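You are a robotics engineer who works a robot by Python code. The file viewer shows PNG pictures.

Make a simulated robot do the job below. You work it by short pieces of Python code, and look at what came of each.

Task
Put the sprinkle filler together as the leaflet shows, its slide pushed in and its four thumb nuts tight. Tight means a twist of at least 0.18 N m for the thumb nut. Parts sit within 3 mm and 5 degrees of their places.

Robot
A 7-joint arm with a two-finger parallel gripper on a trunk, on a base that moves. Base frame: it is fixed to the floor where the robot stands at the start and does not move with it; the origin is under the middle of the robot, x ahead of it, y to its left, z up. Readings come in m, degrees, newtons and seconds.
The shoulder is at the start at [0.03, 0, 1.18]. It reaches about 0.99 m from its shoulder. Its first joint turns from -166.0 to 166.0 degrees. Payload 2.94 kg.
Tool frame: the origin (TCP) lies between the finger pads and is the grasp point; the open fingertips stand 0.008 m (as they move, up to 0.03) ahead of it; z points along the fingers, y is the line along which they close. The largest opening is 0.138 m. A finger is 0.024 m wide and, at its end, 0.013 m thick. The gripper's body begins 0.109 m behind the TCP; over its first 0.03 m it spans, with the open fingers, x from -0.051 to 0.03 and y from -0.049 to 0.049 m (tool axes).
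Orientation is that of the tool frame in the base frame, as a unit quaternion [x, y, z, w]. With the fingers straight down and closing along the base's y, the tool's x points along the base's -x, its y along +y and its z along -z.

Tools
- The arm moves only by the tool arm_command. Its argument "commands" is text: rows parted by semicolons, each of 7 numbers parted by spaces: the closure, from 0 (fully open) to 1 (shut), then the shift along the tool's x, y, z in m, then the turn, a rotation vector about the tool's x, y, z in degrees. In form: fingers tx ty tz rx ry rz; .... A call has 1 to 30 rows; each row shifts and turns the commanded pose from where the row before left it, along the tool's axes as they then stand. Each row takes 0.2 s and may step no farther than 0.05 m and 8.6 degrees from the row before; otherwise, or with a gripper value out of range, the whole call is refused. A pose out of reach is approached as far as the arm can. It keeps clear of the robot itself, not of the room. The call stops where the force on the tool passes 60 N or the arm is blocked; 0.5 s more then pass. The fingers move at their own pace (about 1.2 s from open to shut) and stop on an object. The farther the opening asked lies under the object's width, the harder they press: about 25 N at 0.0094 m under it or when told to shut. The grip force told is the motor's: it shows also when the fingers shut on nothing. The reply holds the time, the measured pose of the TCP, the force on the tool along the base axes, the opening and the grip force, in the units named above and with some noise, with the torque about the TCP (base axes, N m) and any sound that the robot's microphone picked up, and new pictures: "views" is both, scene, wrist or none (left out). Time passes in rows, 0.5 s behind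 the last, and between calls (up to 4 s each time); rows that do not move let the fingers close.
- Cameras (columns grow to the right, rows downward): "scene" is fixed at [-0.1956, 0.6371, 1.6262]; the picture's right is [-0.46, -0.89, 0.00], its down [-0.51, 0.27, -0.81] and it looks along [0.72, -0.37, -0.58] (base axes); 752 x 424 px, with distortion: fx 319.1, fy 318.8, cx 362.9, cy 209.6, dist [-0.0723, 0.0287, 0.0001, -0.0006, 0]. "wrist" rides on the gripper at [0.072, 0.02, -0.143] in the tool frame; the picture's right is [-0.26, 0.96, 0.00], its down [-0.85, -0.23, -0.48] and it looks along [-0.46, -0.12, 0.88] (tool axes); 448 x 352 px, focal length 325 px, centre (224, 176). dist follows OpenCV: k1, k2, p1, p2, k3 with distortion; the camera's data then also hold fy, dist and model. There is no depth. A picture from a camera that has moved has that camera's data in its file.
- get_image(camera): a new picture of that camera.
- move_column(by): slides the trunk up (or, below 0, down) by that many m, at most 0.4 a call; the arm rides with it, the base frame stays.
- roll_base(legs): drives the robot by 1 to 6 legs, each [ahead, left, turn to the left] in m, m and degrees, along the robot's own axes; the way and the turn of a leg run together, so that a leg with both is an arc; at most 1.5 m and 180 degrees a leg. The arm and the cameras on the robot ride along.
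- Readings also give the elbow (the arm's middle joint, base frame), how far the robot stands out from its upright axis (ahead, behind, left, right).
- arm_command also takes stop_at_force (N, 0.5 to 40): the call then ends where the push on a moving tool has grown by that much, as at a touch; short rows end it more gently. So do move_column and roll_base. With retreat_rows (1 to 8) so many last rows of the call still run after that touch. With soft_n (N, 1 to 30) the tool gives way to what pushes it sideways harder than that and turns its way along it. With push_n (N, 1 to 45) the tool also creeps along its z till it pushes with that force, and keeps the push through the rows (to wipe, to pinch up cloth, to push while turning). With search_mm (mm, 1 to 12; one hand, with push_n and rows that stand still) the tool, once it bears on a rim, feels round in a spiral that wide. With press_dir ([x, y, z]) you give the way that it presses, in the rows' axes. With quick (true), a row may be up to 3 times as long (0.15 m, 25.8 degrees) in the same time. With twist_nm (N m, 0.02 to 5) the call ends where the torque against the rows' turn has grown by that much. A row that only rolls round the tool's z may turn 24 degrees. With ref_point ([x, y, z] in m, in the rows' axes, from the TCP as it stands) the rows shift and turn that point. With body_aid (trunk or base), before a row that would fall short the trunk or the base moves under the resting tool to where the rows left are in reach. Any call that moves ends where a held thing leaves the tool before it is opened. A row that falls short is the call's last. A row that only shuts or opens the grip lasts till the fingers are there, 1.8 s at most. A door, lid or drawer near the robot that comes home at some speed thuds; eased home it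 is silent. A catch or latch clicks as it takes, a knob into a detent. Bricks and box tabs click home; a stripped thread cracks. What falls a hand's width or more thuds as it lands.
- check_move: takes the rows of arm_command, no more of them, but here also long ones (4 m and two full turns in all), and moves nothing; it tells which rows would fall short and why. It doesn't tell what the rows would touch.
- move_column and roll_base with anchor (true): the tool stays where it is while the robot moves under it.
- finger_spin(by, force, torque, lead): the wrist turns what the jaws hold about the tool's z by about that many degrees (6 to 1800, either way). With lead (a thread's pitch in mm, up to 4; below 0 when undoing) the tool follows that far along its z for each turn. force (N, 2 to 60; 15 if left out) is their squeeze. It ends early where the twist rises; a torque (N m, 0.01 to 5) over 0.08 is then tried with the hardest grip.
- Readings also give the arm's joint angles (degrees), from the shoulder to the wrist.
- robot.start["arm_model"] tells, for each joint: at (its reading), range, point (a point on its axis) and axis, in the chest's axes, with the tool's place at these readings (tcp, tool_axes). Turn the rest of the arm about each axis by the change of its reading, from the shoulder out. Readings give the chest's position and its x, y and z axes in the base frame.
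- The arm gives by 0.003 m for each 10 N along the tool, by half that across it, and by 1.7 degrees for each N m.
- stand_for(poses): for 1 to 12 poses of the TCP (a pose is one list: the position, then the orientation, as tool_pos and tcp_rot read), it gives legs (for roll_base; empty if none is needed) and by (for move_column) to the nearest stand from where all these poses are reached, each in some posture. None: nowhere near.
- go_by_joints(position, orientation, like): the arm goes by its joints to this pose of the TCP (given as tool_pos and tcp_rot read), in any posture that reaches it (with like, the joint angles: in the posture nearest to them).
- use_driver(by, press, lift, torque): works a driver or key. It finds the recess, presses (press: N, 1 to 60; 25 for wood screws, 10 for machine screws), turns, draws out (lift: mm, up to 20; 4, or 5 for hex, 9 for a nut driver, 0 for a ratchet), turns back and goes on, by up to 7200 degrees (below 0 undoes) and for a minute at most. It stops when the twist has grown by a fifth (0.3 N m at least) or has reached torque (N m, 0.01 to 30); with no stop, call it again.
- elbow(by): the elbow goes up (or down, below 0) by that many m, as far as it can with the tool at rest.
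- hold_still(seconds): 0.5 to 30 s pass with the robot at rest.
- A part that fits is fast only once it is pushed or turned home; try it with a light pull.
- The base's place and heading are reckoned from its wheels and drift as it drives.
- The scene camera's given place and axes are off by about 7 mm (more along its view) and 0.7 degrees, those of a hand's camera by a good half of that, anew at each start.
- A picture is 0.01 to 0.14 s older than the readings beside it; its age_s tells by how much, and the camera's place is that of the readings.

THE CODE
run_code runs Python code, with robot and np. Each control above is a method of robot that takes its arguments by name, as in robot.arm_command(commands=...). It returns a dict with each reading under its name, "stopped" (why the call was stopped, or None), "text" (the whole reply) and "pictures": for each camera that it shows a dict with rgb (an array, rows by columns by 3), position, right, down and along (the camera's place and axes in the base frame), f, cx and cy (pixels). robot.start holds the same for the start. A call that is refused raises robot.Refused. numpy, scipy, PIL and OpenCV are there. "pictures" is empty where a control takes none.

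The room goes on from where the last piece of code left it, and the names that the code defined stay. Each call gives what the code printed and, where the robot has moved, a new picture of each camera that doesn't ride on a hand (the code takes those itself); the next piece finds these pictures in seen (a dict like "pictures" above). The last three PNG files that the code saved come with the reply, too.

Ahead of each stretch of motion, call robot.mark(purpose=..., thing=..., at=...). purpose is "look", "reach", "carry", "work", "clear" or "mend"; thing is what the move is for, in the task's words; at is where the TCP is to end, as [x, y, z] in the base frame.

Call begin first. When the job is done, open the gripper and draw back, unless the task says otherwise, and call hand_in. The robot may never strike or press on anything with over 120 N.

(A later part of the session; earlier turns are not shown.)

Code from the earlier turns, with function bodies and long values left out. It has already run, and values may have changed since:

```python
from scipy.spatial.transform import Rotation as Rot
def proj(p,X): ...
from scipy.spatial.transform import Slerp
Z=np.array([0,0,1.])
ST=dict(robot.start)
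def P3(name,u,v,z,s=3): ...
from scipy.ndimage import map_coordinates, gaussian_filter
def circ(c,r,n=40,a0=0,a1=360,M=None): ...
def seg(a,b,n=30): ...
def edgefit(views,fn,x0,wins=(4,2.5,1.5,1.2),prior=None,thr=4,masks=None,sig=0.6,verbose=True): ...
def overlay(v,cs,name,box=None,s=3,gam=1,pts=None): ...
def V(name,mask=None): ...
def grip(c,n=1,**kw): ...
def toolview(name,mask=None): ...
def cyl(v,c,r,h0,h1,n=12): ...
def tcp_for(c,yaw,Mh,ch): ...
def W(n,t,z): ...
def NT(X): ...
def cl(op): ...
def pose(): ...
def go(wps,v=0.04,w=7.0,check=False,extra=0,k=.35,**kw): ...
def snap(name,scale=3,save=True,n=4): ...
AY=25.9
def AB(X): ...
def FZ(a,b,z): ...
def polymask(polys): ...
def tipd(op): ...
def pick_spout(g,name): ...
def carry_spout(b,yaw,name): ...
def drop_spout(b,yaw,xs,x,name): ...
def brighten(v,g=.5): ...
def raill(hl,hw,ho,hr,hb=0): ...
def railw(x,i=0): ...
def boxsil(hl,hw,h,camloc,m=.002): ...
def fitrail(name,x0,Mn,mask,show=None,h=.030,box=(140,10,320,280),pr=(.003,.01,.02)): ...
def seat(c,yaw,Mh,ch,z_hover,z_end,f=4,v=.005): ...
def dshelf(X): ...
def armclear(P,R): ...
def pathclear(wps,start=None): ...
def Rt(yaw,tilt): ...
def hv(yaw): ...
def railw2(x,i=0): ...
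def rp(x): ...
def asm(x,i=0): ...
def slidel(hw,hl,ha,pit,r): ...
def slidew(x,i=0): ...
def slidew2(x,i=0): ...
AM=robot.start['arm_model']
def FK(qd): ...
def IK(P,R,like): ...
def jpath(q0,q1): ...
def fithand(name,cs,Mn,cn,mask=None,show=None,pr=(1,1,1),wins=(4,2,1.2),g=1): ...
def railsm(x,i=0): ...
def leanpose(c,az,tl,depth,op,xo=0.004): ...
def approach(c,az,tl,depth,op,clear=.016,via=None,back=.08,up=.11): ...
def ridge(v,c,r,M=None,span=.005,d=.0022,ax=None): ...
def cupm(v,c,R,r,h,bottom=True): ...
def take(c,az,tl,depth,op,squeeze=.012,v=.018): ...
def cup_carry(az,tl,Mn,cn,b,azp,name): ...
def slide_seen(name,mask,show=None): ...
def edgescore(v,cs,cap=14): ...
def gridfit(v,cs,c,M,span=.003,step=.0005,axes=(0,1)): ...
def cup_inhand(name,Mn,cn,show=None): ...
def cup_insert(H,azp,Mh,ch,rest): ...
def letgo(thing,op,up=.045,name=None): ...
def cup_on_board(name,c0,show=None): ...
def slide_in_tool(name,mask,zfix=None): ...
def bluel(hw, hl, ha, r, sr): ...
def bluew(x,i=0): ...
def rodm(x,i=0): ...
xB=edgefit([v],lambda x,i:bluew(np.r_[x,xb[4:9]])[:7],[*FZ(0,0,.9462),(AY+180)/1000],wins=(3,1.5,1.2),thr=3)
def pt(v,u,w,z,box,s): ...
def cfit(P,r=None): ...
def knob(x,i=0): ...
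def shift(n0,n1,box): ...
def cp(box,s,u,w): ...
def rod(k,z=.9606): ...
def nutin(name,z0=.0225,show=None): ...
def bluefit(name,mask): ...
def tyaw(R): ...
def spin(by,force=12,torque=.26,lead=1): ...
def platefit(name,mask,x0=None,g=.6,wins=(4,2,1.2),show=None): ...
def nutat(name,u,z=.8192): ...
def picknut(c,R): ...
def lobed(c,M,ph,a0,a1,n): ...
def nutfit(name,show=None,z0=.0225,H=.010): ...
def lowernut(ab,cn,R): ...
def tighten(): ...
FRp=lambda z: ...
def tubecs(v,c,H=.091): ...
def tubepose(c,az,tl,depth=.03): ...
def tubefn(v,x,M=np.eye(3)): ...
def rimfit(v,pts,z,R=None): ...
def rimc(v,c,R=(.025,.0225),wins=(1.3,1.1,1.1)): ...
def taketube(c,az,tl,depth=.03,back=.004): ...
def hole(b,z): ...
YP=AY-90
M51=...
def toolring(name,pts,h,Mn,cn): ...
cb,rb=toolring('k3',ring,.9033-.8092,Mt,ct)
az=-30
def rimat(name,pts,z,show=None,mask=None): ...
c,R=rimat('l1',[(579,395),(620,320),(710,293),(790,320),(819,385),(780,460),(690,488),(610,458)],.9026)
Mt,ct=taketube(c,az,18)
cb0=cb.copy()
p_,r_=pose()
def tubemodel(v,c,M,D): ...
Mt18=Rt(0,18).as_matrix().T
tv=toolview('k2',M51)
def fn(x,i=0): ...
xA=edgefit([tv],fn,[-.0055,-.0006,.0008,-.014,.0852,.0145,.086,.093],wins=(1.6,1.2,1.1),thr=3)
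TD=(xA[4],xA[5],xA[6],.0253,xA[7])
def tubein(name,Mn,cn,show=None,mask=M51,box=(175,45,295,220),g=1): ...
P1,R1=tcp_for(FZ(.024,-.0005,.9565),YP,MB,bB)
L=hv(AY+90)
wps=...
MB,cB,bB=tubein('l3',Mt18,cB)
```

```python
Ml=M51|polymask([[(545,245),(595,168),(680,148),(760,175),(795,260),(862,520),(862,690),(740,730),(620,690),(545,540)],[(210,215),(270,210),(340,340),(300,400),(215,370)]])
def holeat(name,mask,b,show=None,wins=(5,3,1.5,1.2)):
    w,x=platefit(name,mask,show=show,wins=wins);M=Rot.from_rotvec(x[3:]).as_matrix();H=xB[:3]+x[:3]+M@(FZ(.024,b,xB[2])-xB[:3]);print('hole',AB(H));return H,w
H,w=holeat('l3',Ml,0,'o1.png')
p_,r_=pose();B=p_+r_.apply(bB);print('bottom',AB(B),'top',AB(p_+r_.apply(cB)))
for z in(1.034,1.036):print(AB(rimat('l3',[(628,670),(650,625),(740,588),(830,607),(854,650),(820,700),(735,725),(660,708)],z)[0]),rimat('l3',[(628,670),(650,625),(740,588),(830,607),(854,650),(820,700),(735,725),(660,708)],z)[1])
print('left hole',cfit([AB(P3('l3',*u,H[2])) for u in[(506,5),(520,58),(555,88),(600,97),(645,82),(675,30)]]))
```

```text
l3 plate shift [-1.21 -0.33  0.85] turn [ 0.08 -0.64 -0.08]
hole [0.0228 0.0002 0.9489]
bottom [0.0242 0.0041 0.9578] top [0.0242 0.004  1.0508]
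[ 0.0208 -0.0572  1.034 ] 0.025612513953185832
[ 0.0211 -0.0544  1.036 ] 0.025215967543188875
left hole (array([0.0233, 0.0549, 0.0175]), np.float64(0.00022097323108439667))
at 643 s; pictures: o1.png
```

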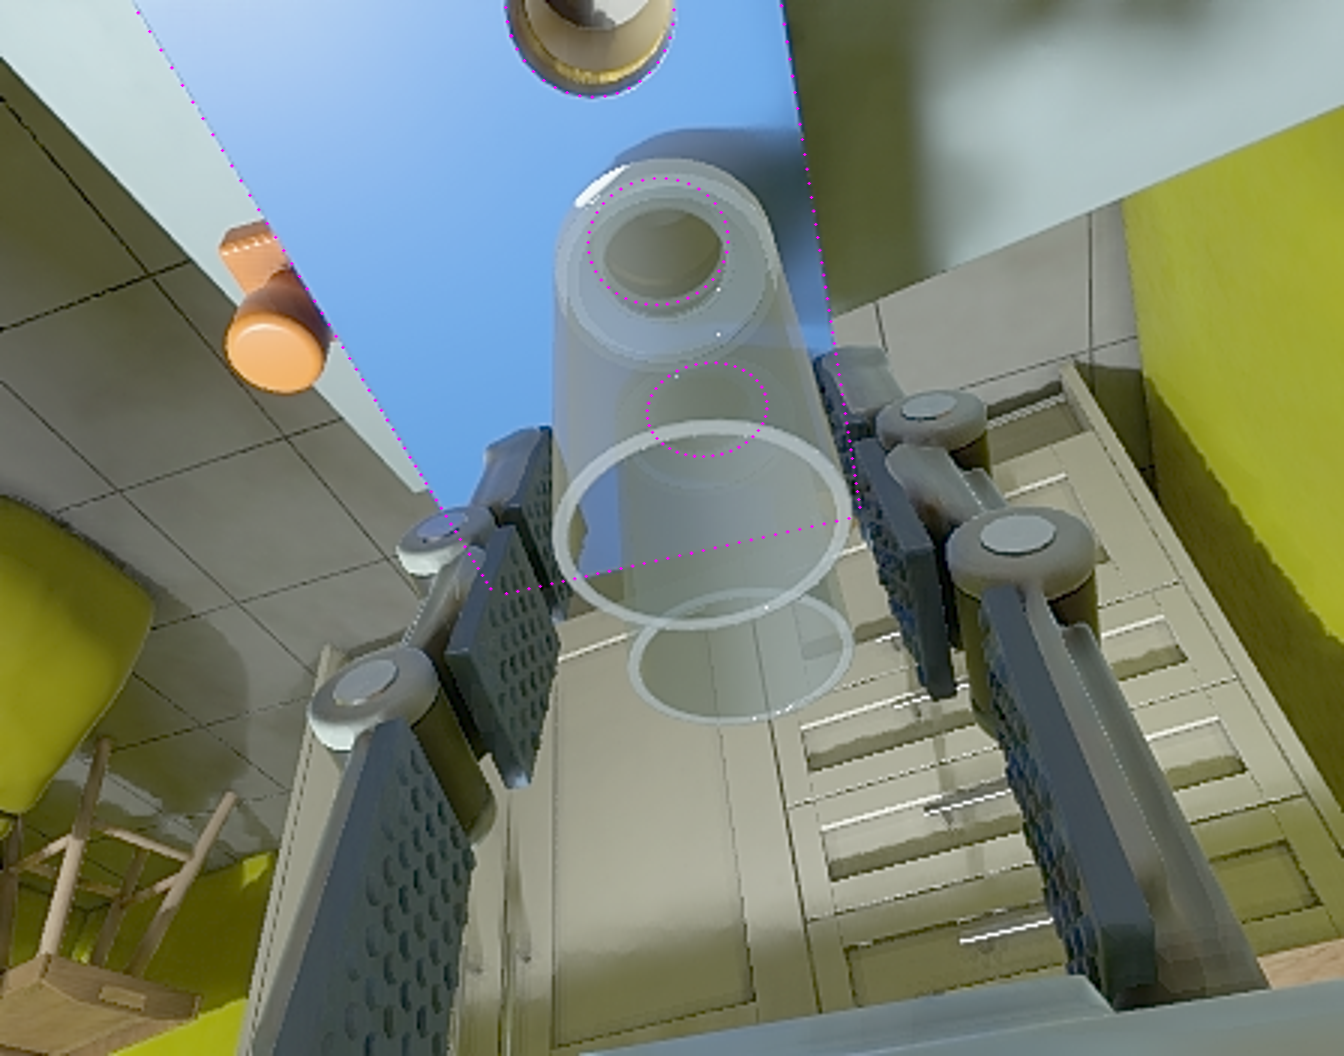

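```python
def lowerto(ref,H,dz1,dz2,f=5,v=.003):
    p_,r_=pose();B=p_+r_.apply(ref);dxy=(H-B)*[1,1,0]
    go([(p_+dxy-Z*dz1,r_,None)],v=.004,k=0)
    r=go([(p_+dxy-Z*dz2,r_,None)],v=v,stop_at_force=f,k=0)
    p_,r_=pose();print('ref at',AB(p_+r_.apply(ref)));return r
r=lowerto(bB,FZ(.0230,.0002,0),.004,.021)
snap('l4',n=12)
```

```text
innov mm [ 0.5 -0.2 -0.8] deg [0.08 0.09 0.1 ]
pos [0.7127 0.0031 1.0468] NT [ 0.5806 -0.4266  1.0468] F [0.3, -0.4, -1.1] M [-0.03, -0.04, 0.0] open 0.051 gf 15.3 J [-29  37 -21  86  -6  55  78] t 643.2
   innov mm [ 1.1  1.4 -0. ] deg [ 0.05 -0.04  0.18]
pos [0.7127 0.0031 1.0349] NT [ 0.5806 -0.4266  1.0349] F [0.4, 0.1, 0.2] M [0.03, -0.03, -0.01] open 0.051 gf 15.2 J [-29  38 -21  86  -6  53  78] t 645.1
  > stopped in row 7: the force on the tool changed by as much as was asked; the commanded pose now lies on the row's line, as far along as the tool got
ref at [0.023  0.0002 0.9419]
at 645 s; pictures: scene, l4.png
```

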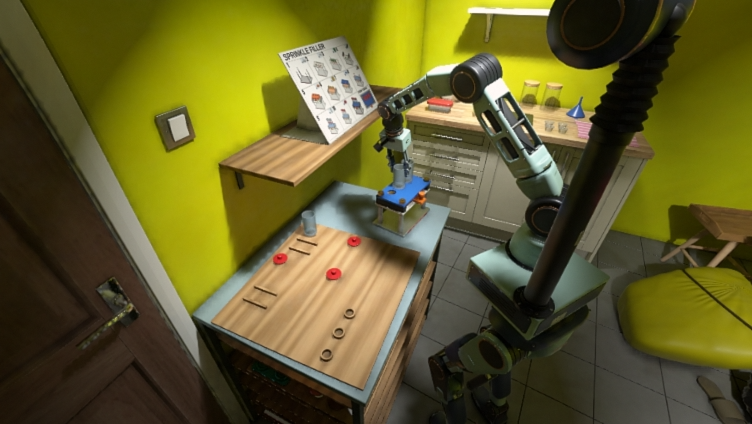

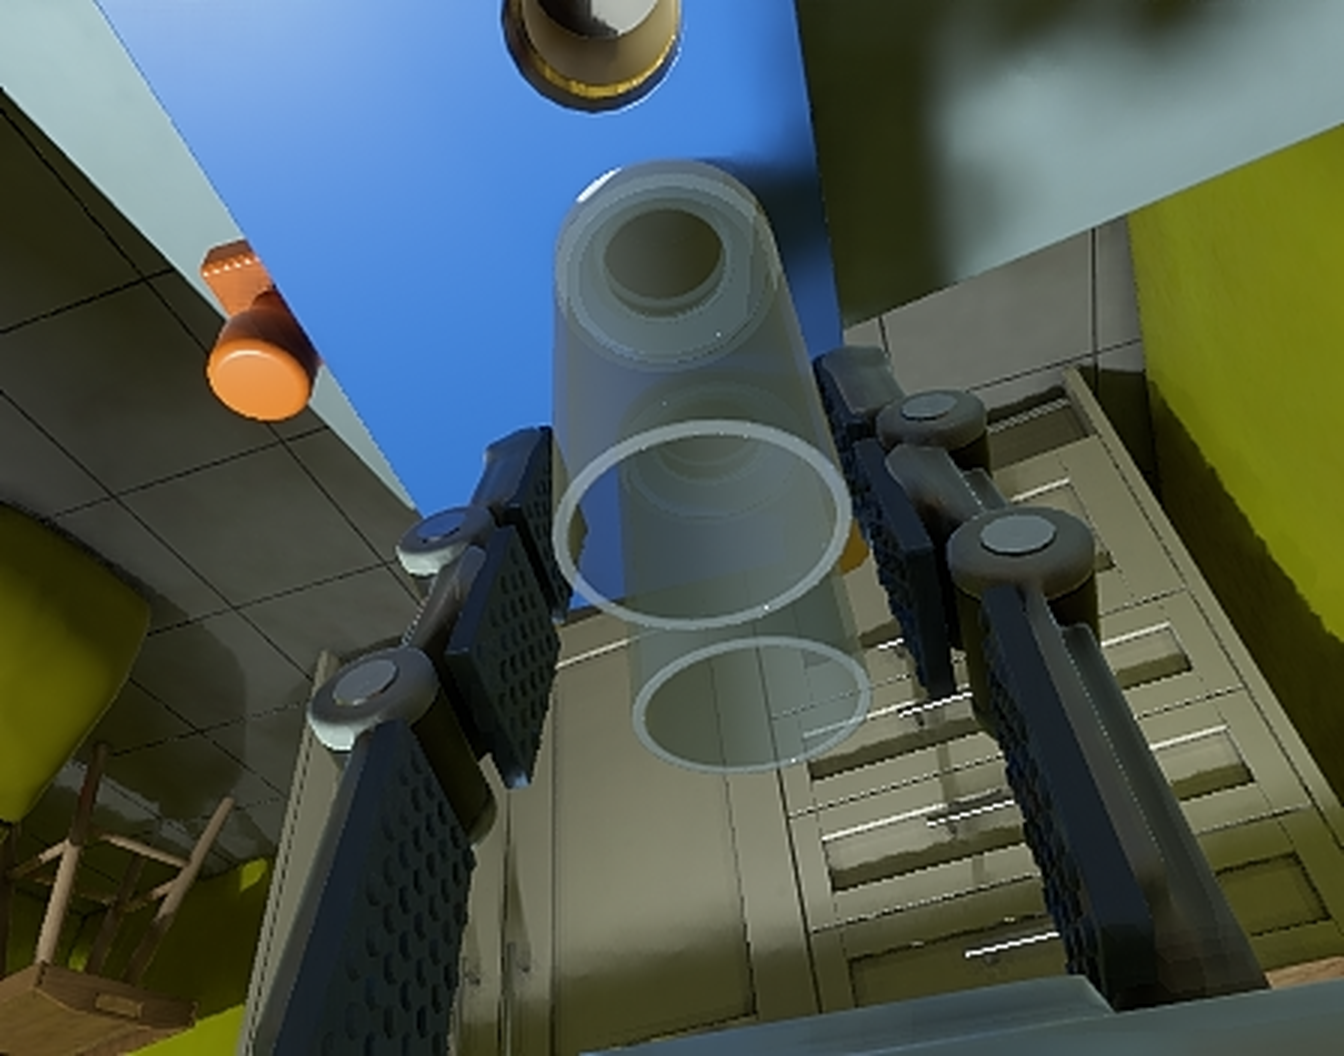

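```python
t3=W(.846,-.166,.9025)
def armfk(P,R,like):
    q=IK(P,R,like);pts=FK(q)[2];return q,min(dshelf(x) for x in np.r_[seg(pts[4],pts[5],40),seg(pts[3],pts[4],20)]),min(dshelf(P+R.apply([x,y,z])) for x in(-.051,.035) for y in(-.058,.058) for z in(-.11,-.15,-.185))
for tl in(38,42,46):
    for az in(-10,0,10):
        Pg,Rg=tubepose(t3,az,tl,.028);q,d1,d2=armfk(Pg+Z*.02,Rg,[-40,45,0,80,-50,25,60]);print(tl,az,q.round(),round(d1,3),round(d2,3),armclear(Pg+Z*.02,Rg))
for tl in(42,46):
    for az in(-64,-52):
        Pg,Rg=tubepose(FZ(.024,.0548,1.05),az,tl,.028);q,d1,d2=armfk(Pg,Rg,[-35,35,-10,90,-40,55,90]);print(tl,az,q.round(),round(d1,3),round(d2,3))
```

```text
38 -10 [-49.  63.  -5.  63. -43.  39.  86.] 0.021 0.081 (np.float64(0.024975242516388094), np.float64(0.043984560147040774), np.float64(0.18457298995367455), np.float64(0.64114255231786))
38 0 [-47.  59.  -6.  71. -46.  29.  80.] 0.031 0.081 (np.float64(0.033568499395979244), np.float64(0.043984560147040774), np.float64(0.18457298995367455), np.float64(0.6179789702709246))
38 10 [-44.  57.  -5.  76. -48.  20.  73.] 0.04 0.081 (np.float64(0.04195899882852393), np.float64(0.045509046779401645), np.float64(0.18457553776233768), np.float64(0.5996786398356101))
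42 -10 [-52.  63. -10.  66. -46.  37.  93.] 0.036 0.087 (np.float64(0.03961797177282697), np.float64(0.056774581060221596), np.float64(0.19688290305419265), np.float64(0.6328640837899266))
42 0 [-53.  60. -13.  74. -49.  25.  89.] 0.048 0.087 (np.float64(0.05001965081860964), np.float64(0.05739224642825602), np.float64(0.19688290305419276), np.float64(0.607210732089869))
42 10 [-53.  57. -17.  80. -48.  13.  81.] 0.059 0.087 (np.float64(0.06004195984639235), np.float64(0.06251525367291393), np.float64(0.19699657380921967), np.float64(0.5868555820688937))
46 -10 [-57.  64. -15.  68. -50.  34.  99.] 0.052 0.095 (np.float64(0.05522511750319981), np.float64(0.07091820766968726), np.float64(0.20986382818988036), np.float64(0.6256664379539951))
46 0 [-60.  61. -22.  77. -50.  20.  96.] 0.066 0.095 (np.float64(0.06742953813332196), np.float64(0.07392994702144438), np.float64(0.20986382818988036), np.float64(0.5975835323386768))
46 10 [-63.  61. -31.  83. -39.   5.  82.] 0.079 0.095 (np.float64(0.07884807816607373), np.float64(0.08145889611265755), np.float64(0.21020002500896992), np.float64(0.575204123026717))
42 -64 [-42.  39. -15.  91. -38.  60. 115.] 0.088 0.027
42 -52 [-43.  33. -15. 101. -46.  50. 112.] 0.124 0.051
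46 -64 [-45.  40. -17.  91. -41.  61. 118.] 0.078 0.033
46 -52 [-46.  35. -17. 101. -50.  51. 117.] 0.119 0.052
at 645 s; pictures: none, as the robot has not moved
```

```python
print(AM['range'])
az,tl,dp=-2,48,.04
Pg,Rg=tubepose(t3,az,tl,dp)
p_,r_=pose()
wps=[(p_+Z*.045+L*.012,r_,None),(W(.59,-.30,1.085),Rt(-52,28),None),(W(.66,-.14,1.03),Rt(-22,43),None),(Pg-hv(az)*.11+Z*.07,Rt(az-3,tl),None),(Pg-hv(az)*.055+Z*.025,Rg,None)]
def jointpath(wps,n=4,q=None):
    q=np.array(ST['joint angles']) if q is None else q;pts=[pose()]+[(np.array(w[0]),w[1]) for w in wps]
    for (a,ra),(b,rb) in zip(pts[:-1],pts[1:]):
        sl=Slerp([0,1],Rot.concatenate([ra,rb]))
        for s in np.linspace(0,1,n+1)[1:]:
            P=a+(b-a)*s;q,d1,d2=armfk(P,sl(s),q);print(NT(P).round(3),q.round().astype(int),'fore %.3f body %.3f'%(d1,d2),'elbow-up %.3f cam %.3f'%tuple(np.array(armclear(P,sl(s)))[[0,2]]))
jointpath(wps+[(Pg,Rg,None),(Pg+Z*.02,Rg,None)],2)
go(wps,v=.04,w=7,check=True)
```

```text
[[-164.0, 164.0], [-84.0, 118.0], [-147.0, 147.0], [2.0, 147.0], [-164.0, 164.0], [-115.0, 115.0], [-172.0, 172.0]]
[ 0.582 -0.421  1.057] [-29  36 -21  85  -7  56  78] fore 0.154 body 0.045 elbow-up 0.154 cam 0.073
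[ 0.583 -0.415  1.08 ] [-30  34 -21  84  -7  59  79] fore 0.171 body 0.045 elbow-up 0.171 cam 0.072
[ 0.586 -0.357  1.082] [-40  30 -22  92 -14  55  85] fore 0.169 body 0.048 elbow-up 0.169 cam 0.081
[ 0.59  -0.3    1.085] [-50  28 -23  97 -21  54  92] fore 0.167 body 0.051 elbow-up 0.167 cam 0.092
[ 0.625 -0.22   1.058] [-62  30 -23 102 -33  46 101] fore 0.145 body 0.026 elbow-up 0.145 cam 0.109
[ 0.66 -0.14  1.03] [-74  36 -25 103 -44  40 109] fore 0.138 body 0.023 elbow-up 0.138 cam 0.144
[ 0.704 -0.114  0.994] [-75  44 -26  99 -50  33 111] fore 0.119 body 0.024 elbow-up 0.119 cam 0.163
[ 0.748 -0.088  0.959] [-76  52 -28  93 -55  26 114] fore 0.109 body 0.061 elbow-up 0.109 cam 0.191
[ 0.769 -0.105  0.936] [-73  56 -29  90 -56  22 114] fore 0.104 body 0.083 elbow-up 0.104 cam 0.207
[ 0.791 -0.122  0.914] [-70  60 -29  86 -57  19 113] fore 0.106 body 0.106 elbow-up 0.106 cam 0.226
[ 0.812 -0.139  0.901] [-66  63 -27  81 -57  20 110] fore 0.099 body 0.118 elbow-up 0.100 cam 0.236
[ 0.834 -0.156  0.889] [-62  66 -24  75 -56  20 107] fore 0.094 body 0.131 elbow-up 0.095 cam 0.248
[ 0.834 -0.156  0.899] [-61  65 -24  76 -56  21 106] fore 0.087 body 0.121 elbow-up 0.089 cam 0.238
[ 0.834 -0.156  0.909] [-61  64 -23  76 -55  21 105] fore 0.080 body 0.111 elbow-up 0.082 cam 0.228
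15 every row is in reach
at 645 s; pictures: scene
```

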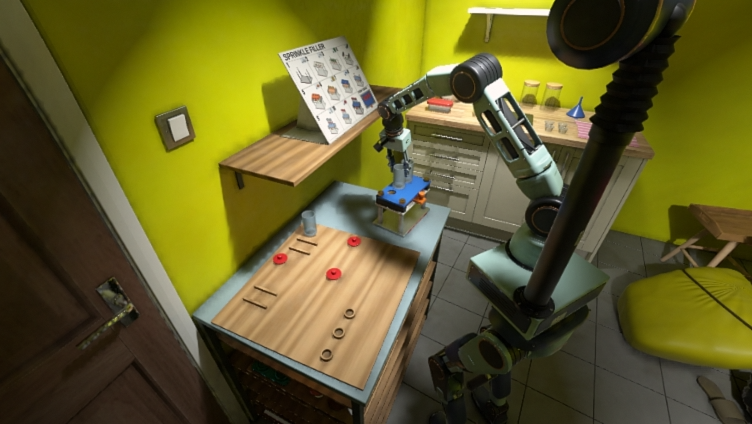

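```python
robot.mark(purpose='clear',thing='clear tube',at=(p_+Z*.05).tolist())
grip(cl(.072));go([(p_+Z*.045+L*.02,r_,None)],v=.03)
snap('l5',n=12)
robot.mark(purpose='reach',thing='clear tube',at=Pg.tolist())
wps=[(W(.585,-.30,1.06),Rt(-52,28),None),(W(.64,-.14,.995),Rt(-22,43),None),(Pg-hv(az)*.11+Z*.055,Rt(az-3,tl),cl(.076)),(Pg-hv(az)*.055+Z*.022,Rg,None)]
jointpath(wps,2)
go(wps,v=.038,w=7)
snap('m1',n=12)
```

```text
pos [0.7127 0.0031 1.0349] NT [ 0.5806 -0.4266  1.0349] F [-0.5, 0.2, -0.9] M [0.0, 0.02, 0.0] open 0.0723 gf 0.0 J [-29  38 -21  86  -6  53  78] t 645.8
  > mean force: [0.02, -0.24, -0.1]
   innov mm [ 1.3 -0.5 -0. ] deg [-0.01 -0.07  0.15]
pos [0.7044 0.0209 1.0799] NT [ 0.5846 -0.4074  1.0799] F [0.6, 0.3, -1.2] M [-0.01, 0.0, 0.01] open 0.0723 gf 0.0 J [-31  34 -21  84  -7  59  79] t 646.6
[ 0.585 -0.354  1.07 ] [-41  31 -22  93 -14  54  86] fore 0.160 body 0.049 elbow-up 0.160 cam 0.083
[ 0.585 -0.3    1.06 ] [-50  29 -23 100 -22  50  94] fore 0.153 body 0.055 elbow-up 0.153 cam 0.099
[ 0.612 -0.22   1.028] [-64  32 -25 106 -34  41 104] fore 0.142 body 0.045 elbow-up 0.142 cam 0.135
[ 0.64  -0.14   0.995] [-78  39 -29 107 -45  35 114] fore 0.155 body 0.057 elbow-up 0.155 cam 0.182
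[ 0.694 -0.114  0.969] [-78  47 -29 101 -50  29 114] fore 0.131 body 0.050 elbow-up 0.131 cam 0.189
[ 0.748 -0.088  0.944] [-78  54 -30  93 -54  24 114] fore 0.116 body 0.076 elbow-up 0.116 cam 0.205
[ 0.769 -0.105  0.927] [-74  58 -30  90 -55  21 114] fore 0.110 body 0.092 elbow-up 0.110 cam 0.216
[ 0.791 -0.122  0.911] [-71  61 -30  86 -55  18 112] fore 0.108 body 0.109 elbow-up 0.108 cam 0.229
   innov mm [ 1.3 -0.4 -1.1] deg [ 0.16  0.14 -0.24]
pos [0.7005 0.3728 0.9102] NT [ 0.7911 -0.1224  0.9102] F [-0.3, -0.2, 0.1] M [0.01, -0.02, -0.01] open 0.0761 gf 0.1 J [-71  61 -30  86 -55  18 112] t 650.1
at 650 s; pictures: scene, l5.png, m1.png
```

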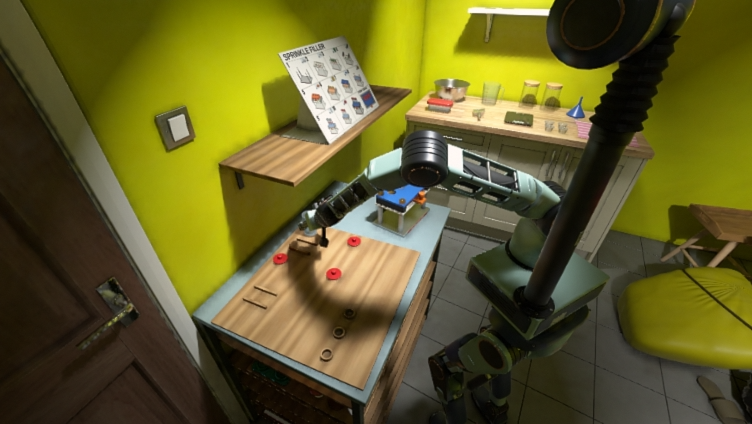

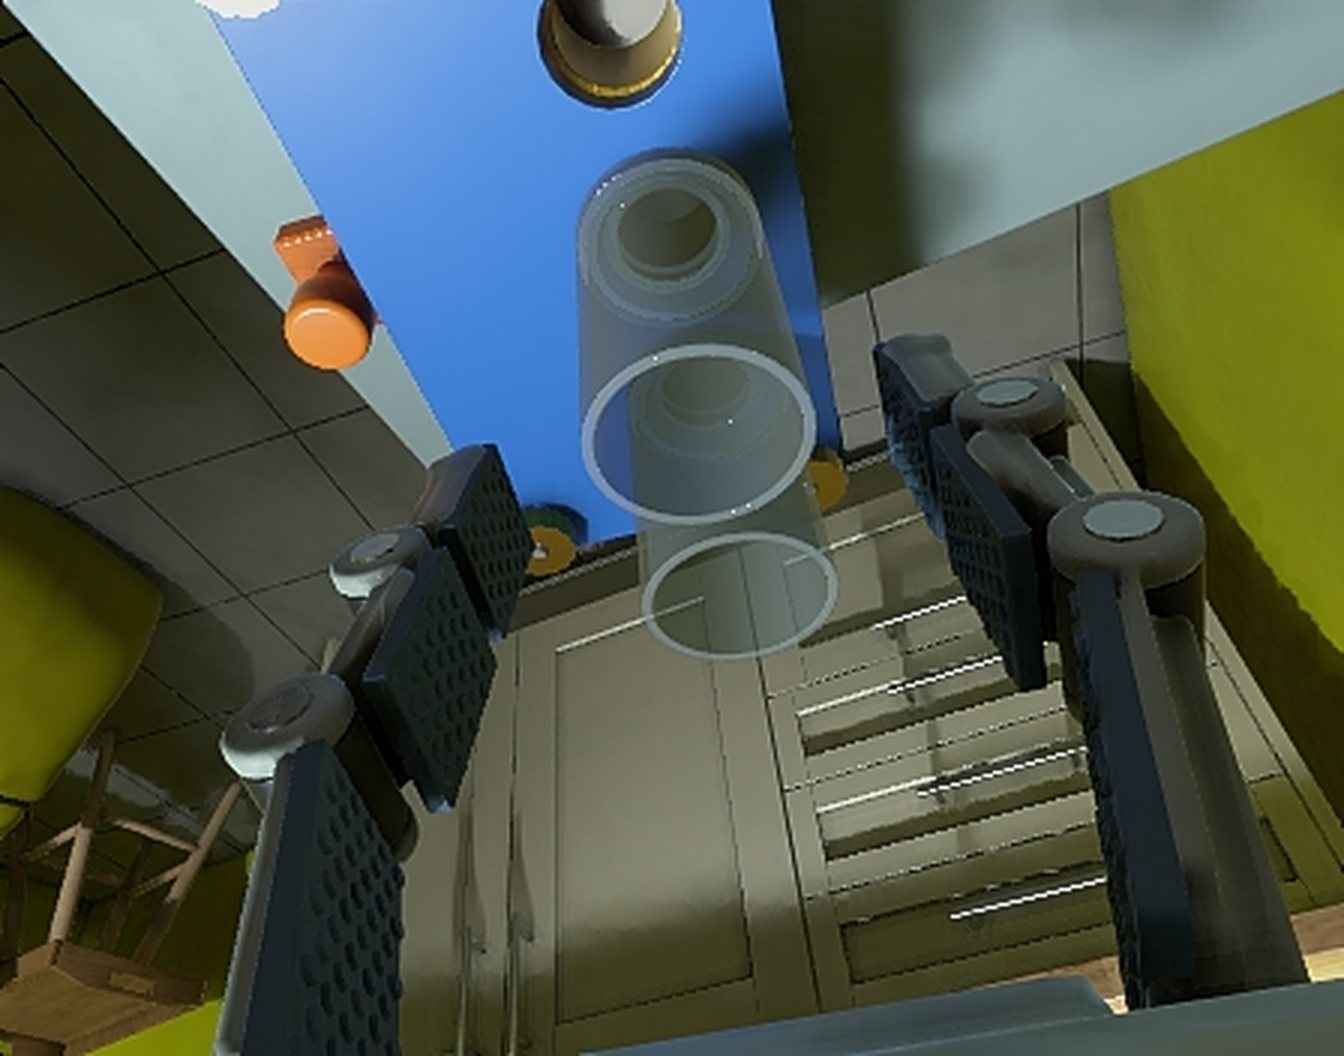

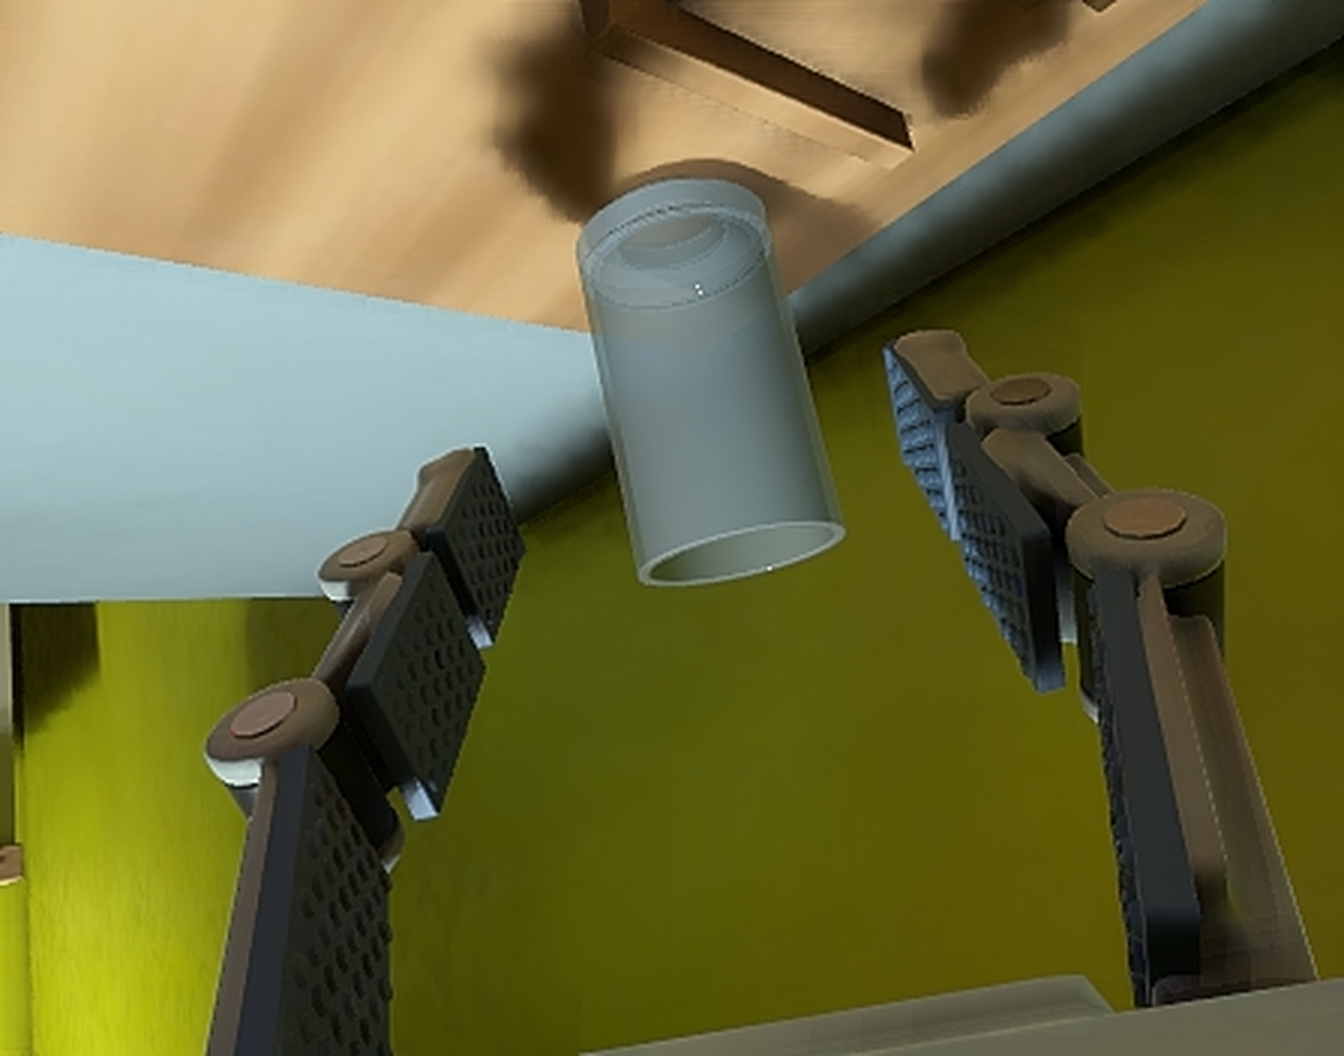

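```python
from scipy.optimize import differential_evolution
def defit(v,fn,bounds,wins=(1.2,1.1),g=.7):
    im=gaussian_filter(v['rgb'].astype(float),(g,g,0));G=np.sqrt(np.sqrt((np.gradient(im,axis=0)**2+np.gradient(im,axis=1)**2).sum(2)))
    if v.get('mask') is not None:G[v['mask']]=np.median(G)
    def sc(x):
        U=proj(v,np.concatenate(fn(x)));return -map_coordinates(G,U.T[::-1],order=1,mode='nearest').mean()
    x=differential_evolution(sc,bounds,seed=0,popsize=25,maxiter=80,tol=1e-4,polish=False).x
    return edgefit([v],lambda x,i:fn(x),x,wins=wins,thr=2.5,verbose=False)
def tubeout(v,c,M):
    h1,rb,h2,R,hb=TD;cam=M.T@(v['position']-c);a0=np.degrees(np.arctan2(cam[1],cam[0]))
    cs=[circ([0,0,0],R,56),circ([0,0,0],R-.0025,56)]+cyl(dict(position=cam),np.zeros(3),R,-.078,-.004,30)+[circ([0,0,-h1],R,40,a0-70,a0+70)]
    return [c+q@M.T for q in cs]
v=V('m1');fn=lambda x:tubeout(v,np.array(x[:3]),np.eye(3))
x=defit(v,fn,[(t3[0]-.008,t3[0]+.008),(t3[1]-.008,t3[1]+.008),(.898,.907)]);print(NT(x))
overlay(v,fn(x),'o1.png',box=(180,45,295,205),s=7);c3=x.copy()
```

```text
[ 0.8467 -0.1658  0.9031]
at 650 s; pictures: o1.png
```

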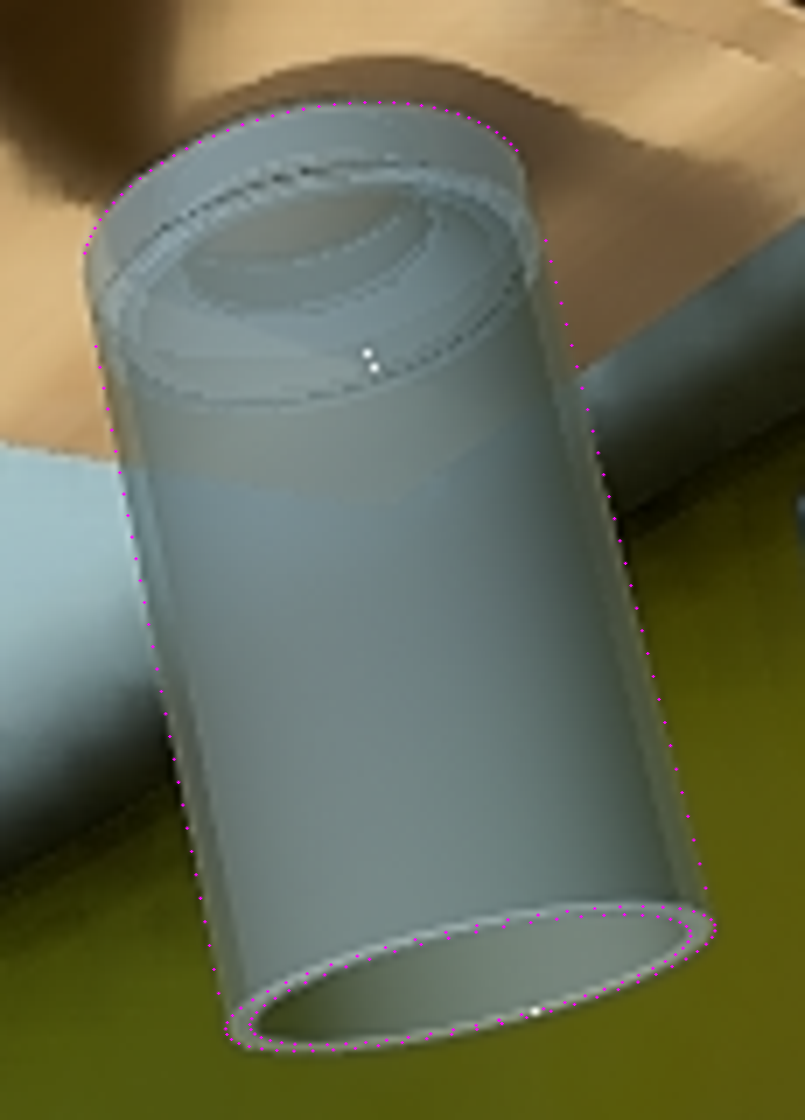

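```python
Pg,Rg=tubepose(c3,az,tl,dp)
go([(Pg-hv(az)*.02+Z*.006,Rg,cl(.068)),(Pg,Rg,cl(.063))],v=.02,k=0)
grip(cl(.0415))
p_,r_=pose();Mn=r_.as_matrix().T@Rot.from_euler('z',az,degrees=True).as_matrix();cn=r_.inv().apply(c3-p_)
snap('m2',n=12)
def tubein2(name,Mn,cn,show=None):
    tv=toolview(name,M51)
    Mx=lambda x:Rot.from_rotvec(Mn@[x[3],x[4],0]).as_matrix()@Mn
    fn=lambda x:tubeout(tv,np.array(x[:3]),Mx(x))
    x=defit(tv,fn,[(cn[0]-.003,cn[0]+.003),(cn[1]-.002,cn[1]+.002),(cn[2]-.003,cn[2]+.003),(-.03,.03),(-.03,.03)])
    M=Mx(x);b=x[:3]-M[:,2]*TD[4];print(name,'top',(x[:3]*1000).round(2),'was',(cn*1000).round(2),'tilt',np.degrees(x[3:]).round(2),'bottom',(b*1000).round(2))
    if show:overlay(tv,fn(x),show,box=(160,15,310,225),s=6)
    return M,x[:3],b
MC_,cC,bC=tubein2('m2',Mn,cn,'o1.png')
```

```text
innov mm [0.1 0.1 0.1] deg [ 0.01  0.23 -0.12]
pos [0.7554 0.3716 0.8892] NT [ 0.8345 -0.1561  0.8892] F [0.3, -0.2, 0.7] M [0.01, 0.0, 0.03] open 0.0631 gf 0.1 J [-62  66 -25  75 -53  20 105] t 651.7
pos [0.7554 0.3716 0.8892] NT [ 0.8345 -0.1561  0.8892] F [0.6, 0.4, -0.7] M [0.02, -0.01, -0.01] open 0.0493 gf 18.2 J [-62  66 -25  75 -53  20 105] t 652.2
  > mean force: [-0.05, -0.04, 0.4]
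m2 top [-20.41   0.12   3.16] was [-20.73   0.     2.26] tilt [-0.4  -0.68] bottom [47.93 -0.53 66.18]
at 652 s; pictures: scene, m2.png, o1.png
```

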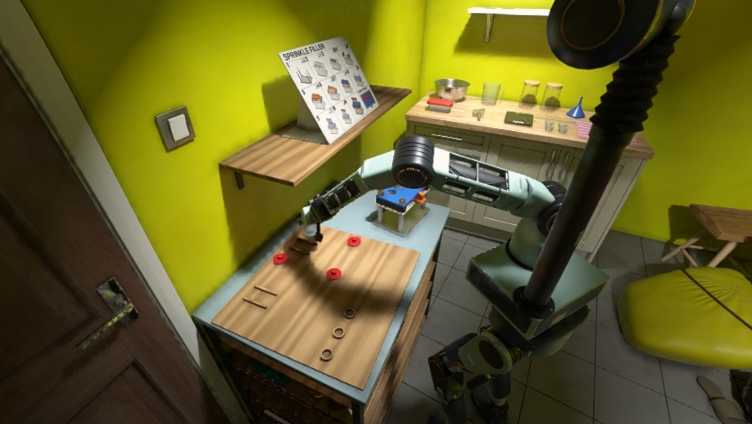

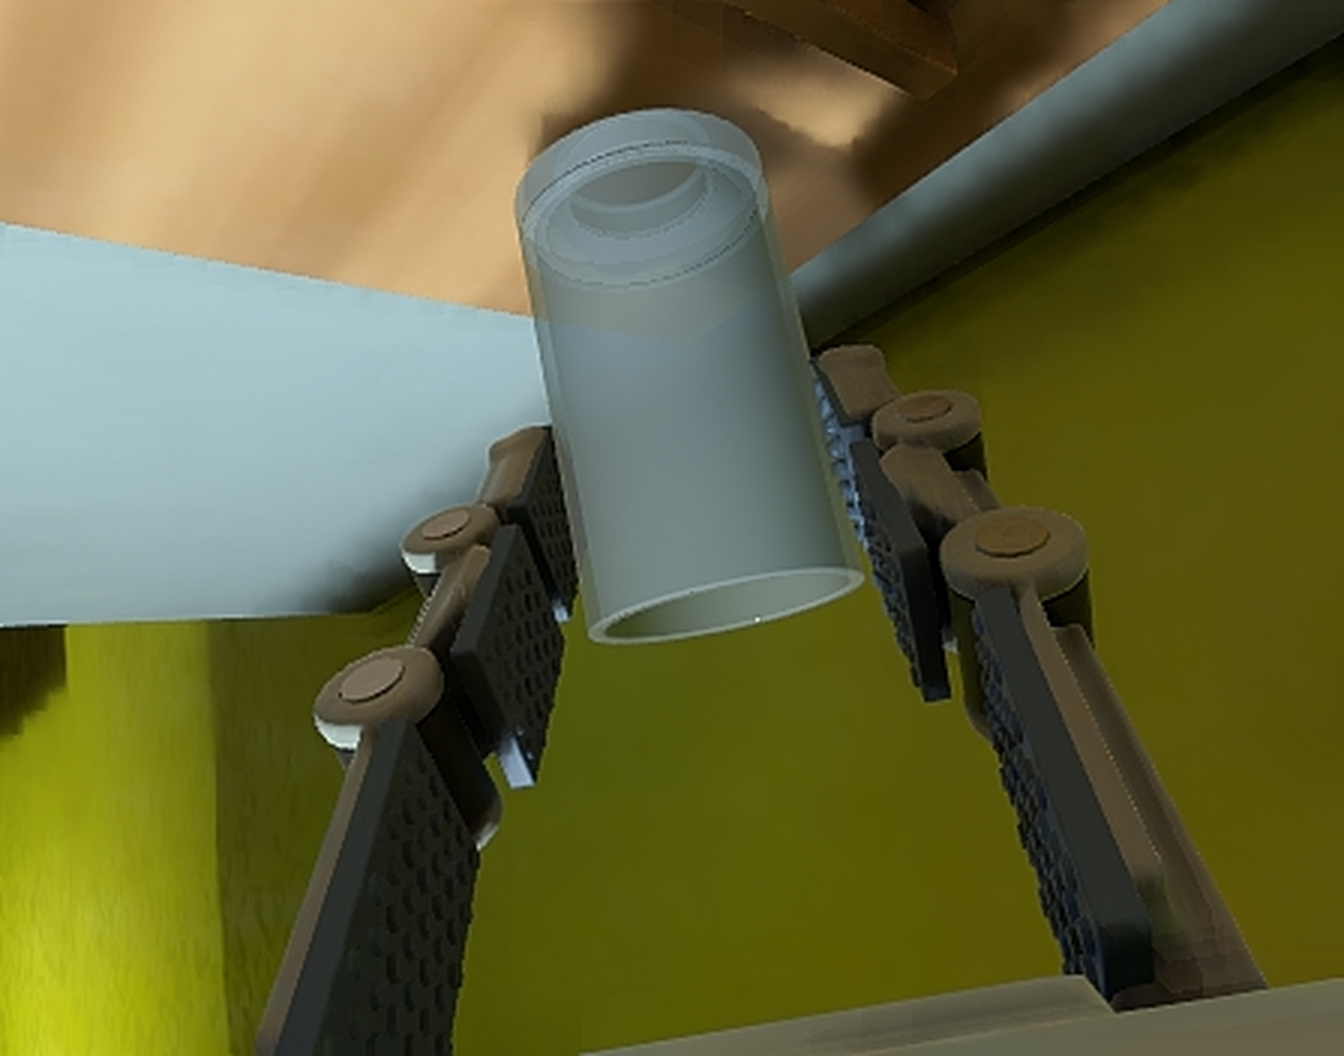

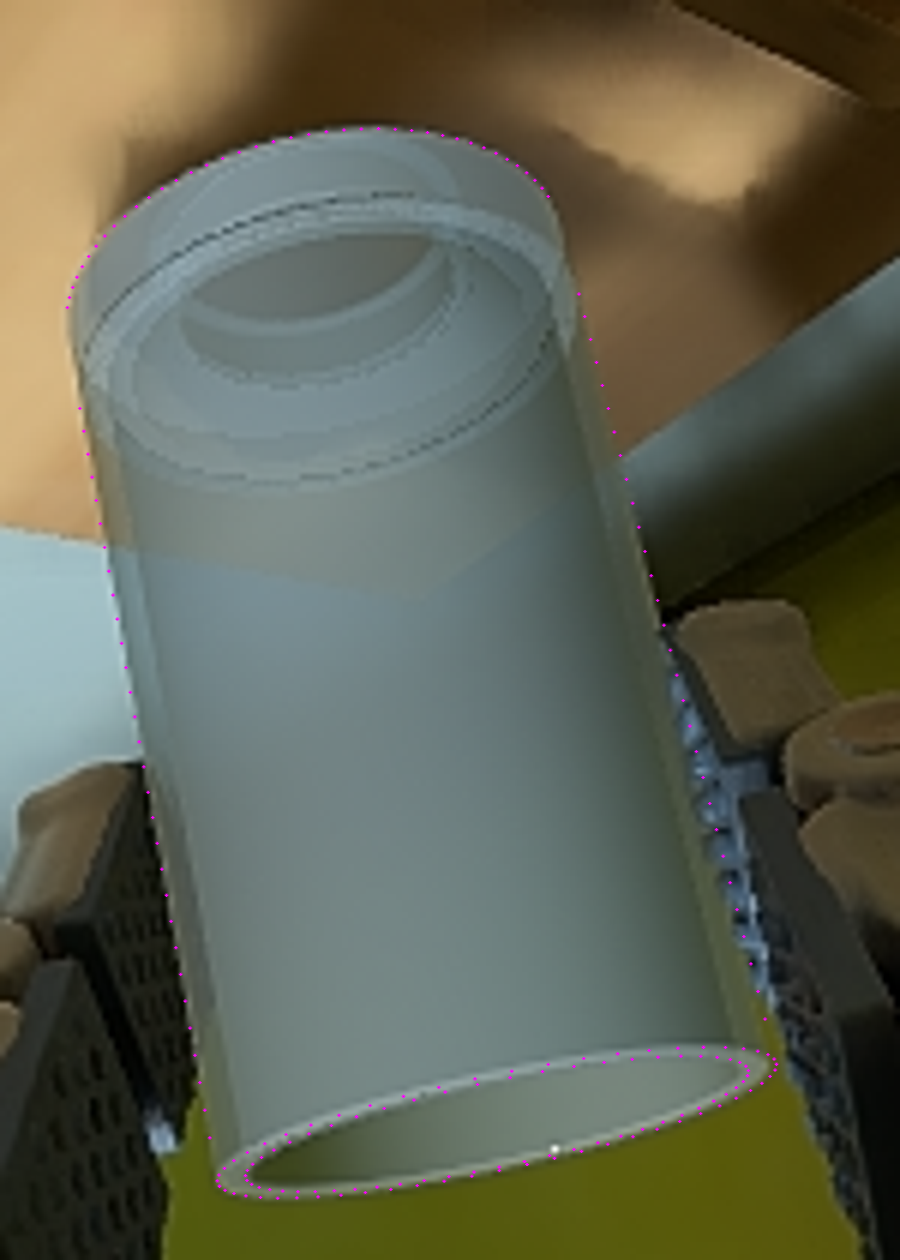

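```python
YQ=-54
P1,R1=tcp_for(FZ(.0235,.0545,.9565),YQ,MC_,bC)
robot.mark(purpose='carry',thing='clear tube',at=(P1-Z*.0145).tolist())
p_,r_=pose()
wps=[(p_+Z*.022-hv(az)*.004,r_,None),(W(.745,-.105,.955),Rt(-8,48),None),(W(.63,-.17,1.01),Rt(-32,48),None),(P1+Z*.03+L*.065,Rt(-50,48),None),(P1+Z*.02+L*.018,R1,None),(P1+Z*.002+L*.004,R1,None)]
jointpath(wps,2)
go(wps,v=.034,w=7,check=True)
```

```text
[ 0.833 -0.155  0.9  ] [-63  65 -25  76 -53  20 104] fore 0.087 body 0.119 elbow-up 0.088 cam 0.237
[ 0.831 -0.154  0.911] [-63  63 -25  77 -53  21 104] fore 0.080 body 0.108 elbow-up 0.081 cam 0.226
[ 0.788 -0.129  0.933] [-70  58 -28  86 -53  23 109] fore 0.090 body 0.086 elbow-up 0.090 cam 0.206
[ 0.745 -0.105  0.955] [-76  53 -29  93 -52  26 113] fore 0.107 body 0.064 elbow-up 0.107 cam 0.193
[ 0.687 -0.138  0.982] [-78  47 -31  99 -47  34 116] fore 0.123 body 0.041 elbow-up 0.123 cam 0.179
[ 0.63 -0.17  1.01] [-79  42 -32 105 -43  42 119] fore 0.142 body 0.053 elbow-up 0.142 cam 0.170
[ 0.616 -0.233  1.038] [-74  39 -34 104 -40  46 115] fore 0.127 body 0.042 elbow-up 0.127 cam 0.141
[ 0.602 -0.297  1.067] [-67  38 -35 100 -36  51 111] fore 0.118 body 0.041 elbow-up 0.118 cam 0.111
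[ 0.598 -0.32   1.062] [-65  38 -36 100 -36  49 111] fore 0.115 body 0.044 elbow-up 0.115 cam 0.113
[ 0.594 -0.343  1.057] [-62  39 -36 100 -35  48 110] fore 0.112 body 0.047 elbow-up 0.112 cam 0.114
[ 0.592 -0.35   1.048] [-61  40 -36 100 -35  47 111] fore 0.110 body 0.048 elbow-up 0.110 cam 0.121
[ 0.591 -0.357  1.039] [-61  41 -36 101 -35  45 111] fore 0.109 body 0.049 elbow-up 0.109 cam 0.129
16 every row is in reach
at 652 s; pictures: scene
```

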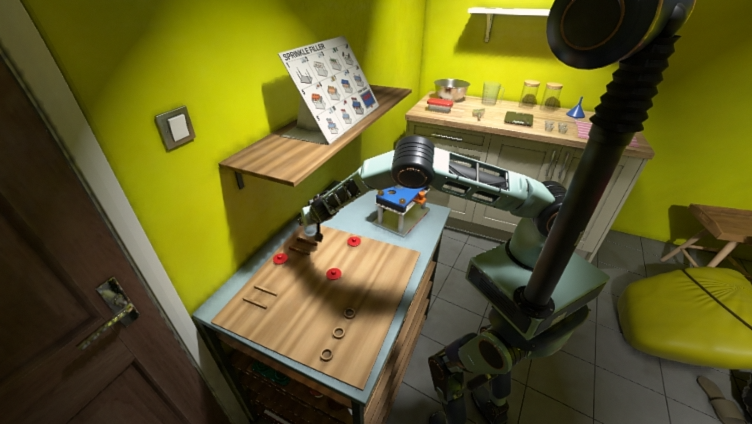

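```python
go(wps,v=.03,w=7)
snap('m3',n=12)
MC_,cC,bC=tubein2('m3',Mn,cC,'o1.png')
```

```text
innov mm [0.7 0.5 0.5] deg [-0.13  0.06 -0.07]
pos [0.6796 0.0655 1.0388] NT [ 0.5913 -0.3568  1.0388] F [0.2, 0.7, -0.9] M [0.0, 0.02, 0.01] open 0.0493 gf 15.1 J [-60  41 -35 100 -36  46 112] t 656.3
m3 top [-20.08   0.21   3.05] was [-20.41   0.12   3.16] tilt [-0.47 -1.03] bottom [47.87 -0.55 66.49]
at 656 s; pictures: scene, m3.png, o1.png
```

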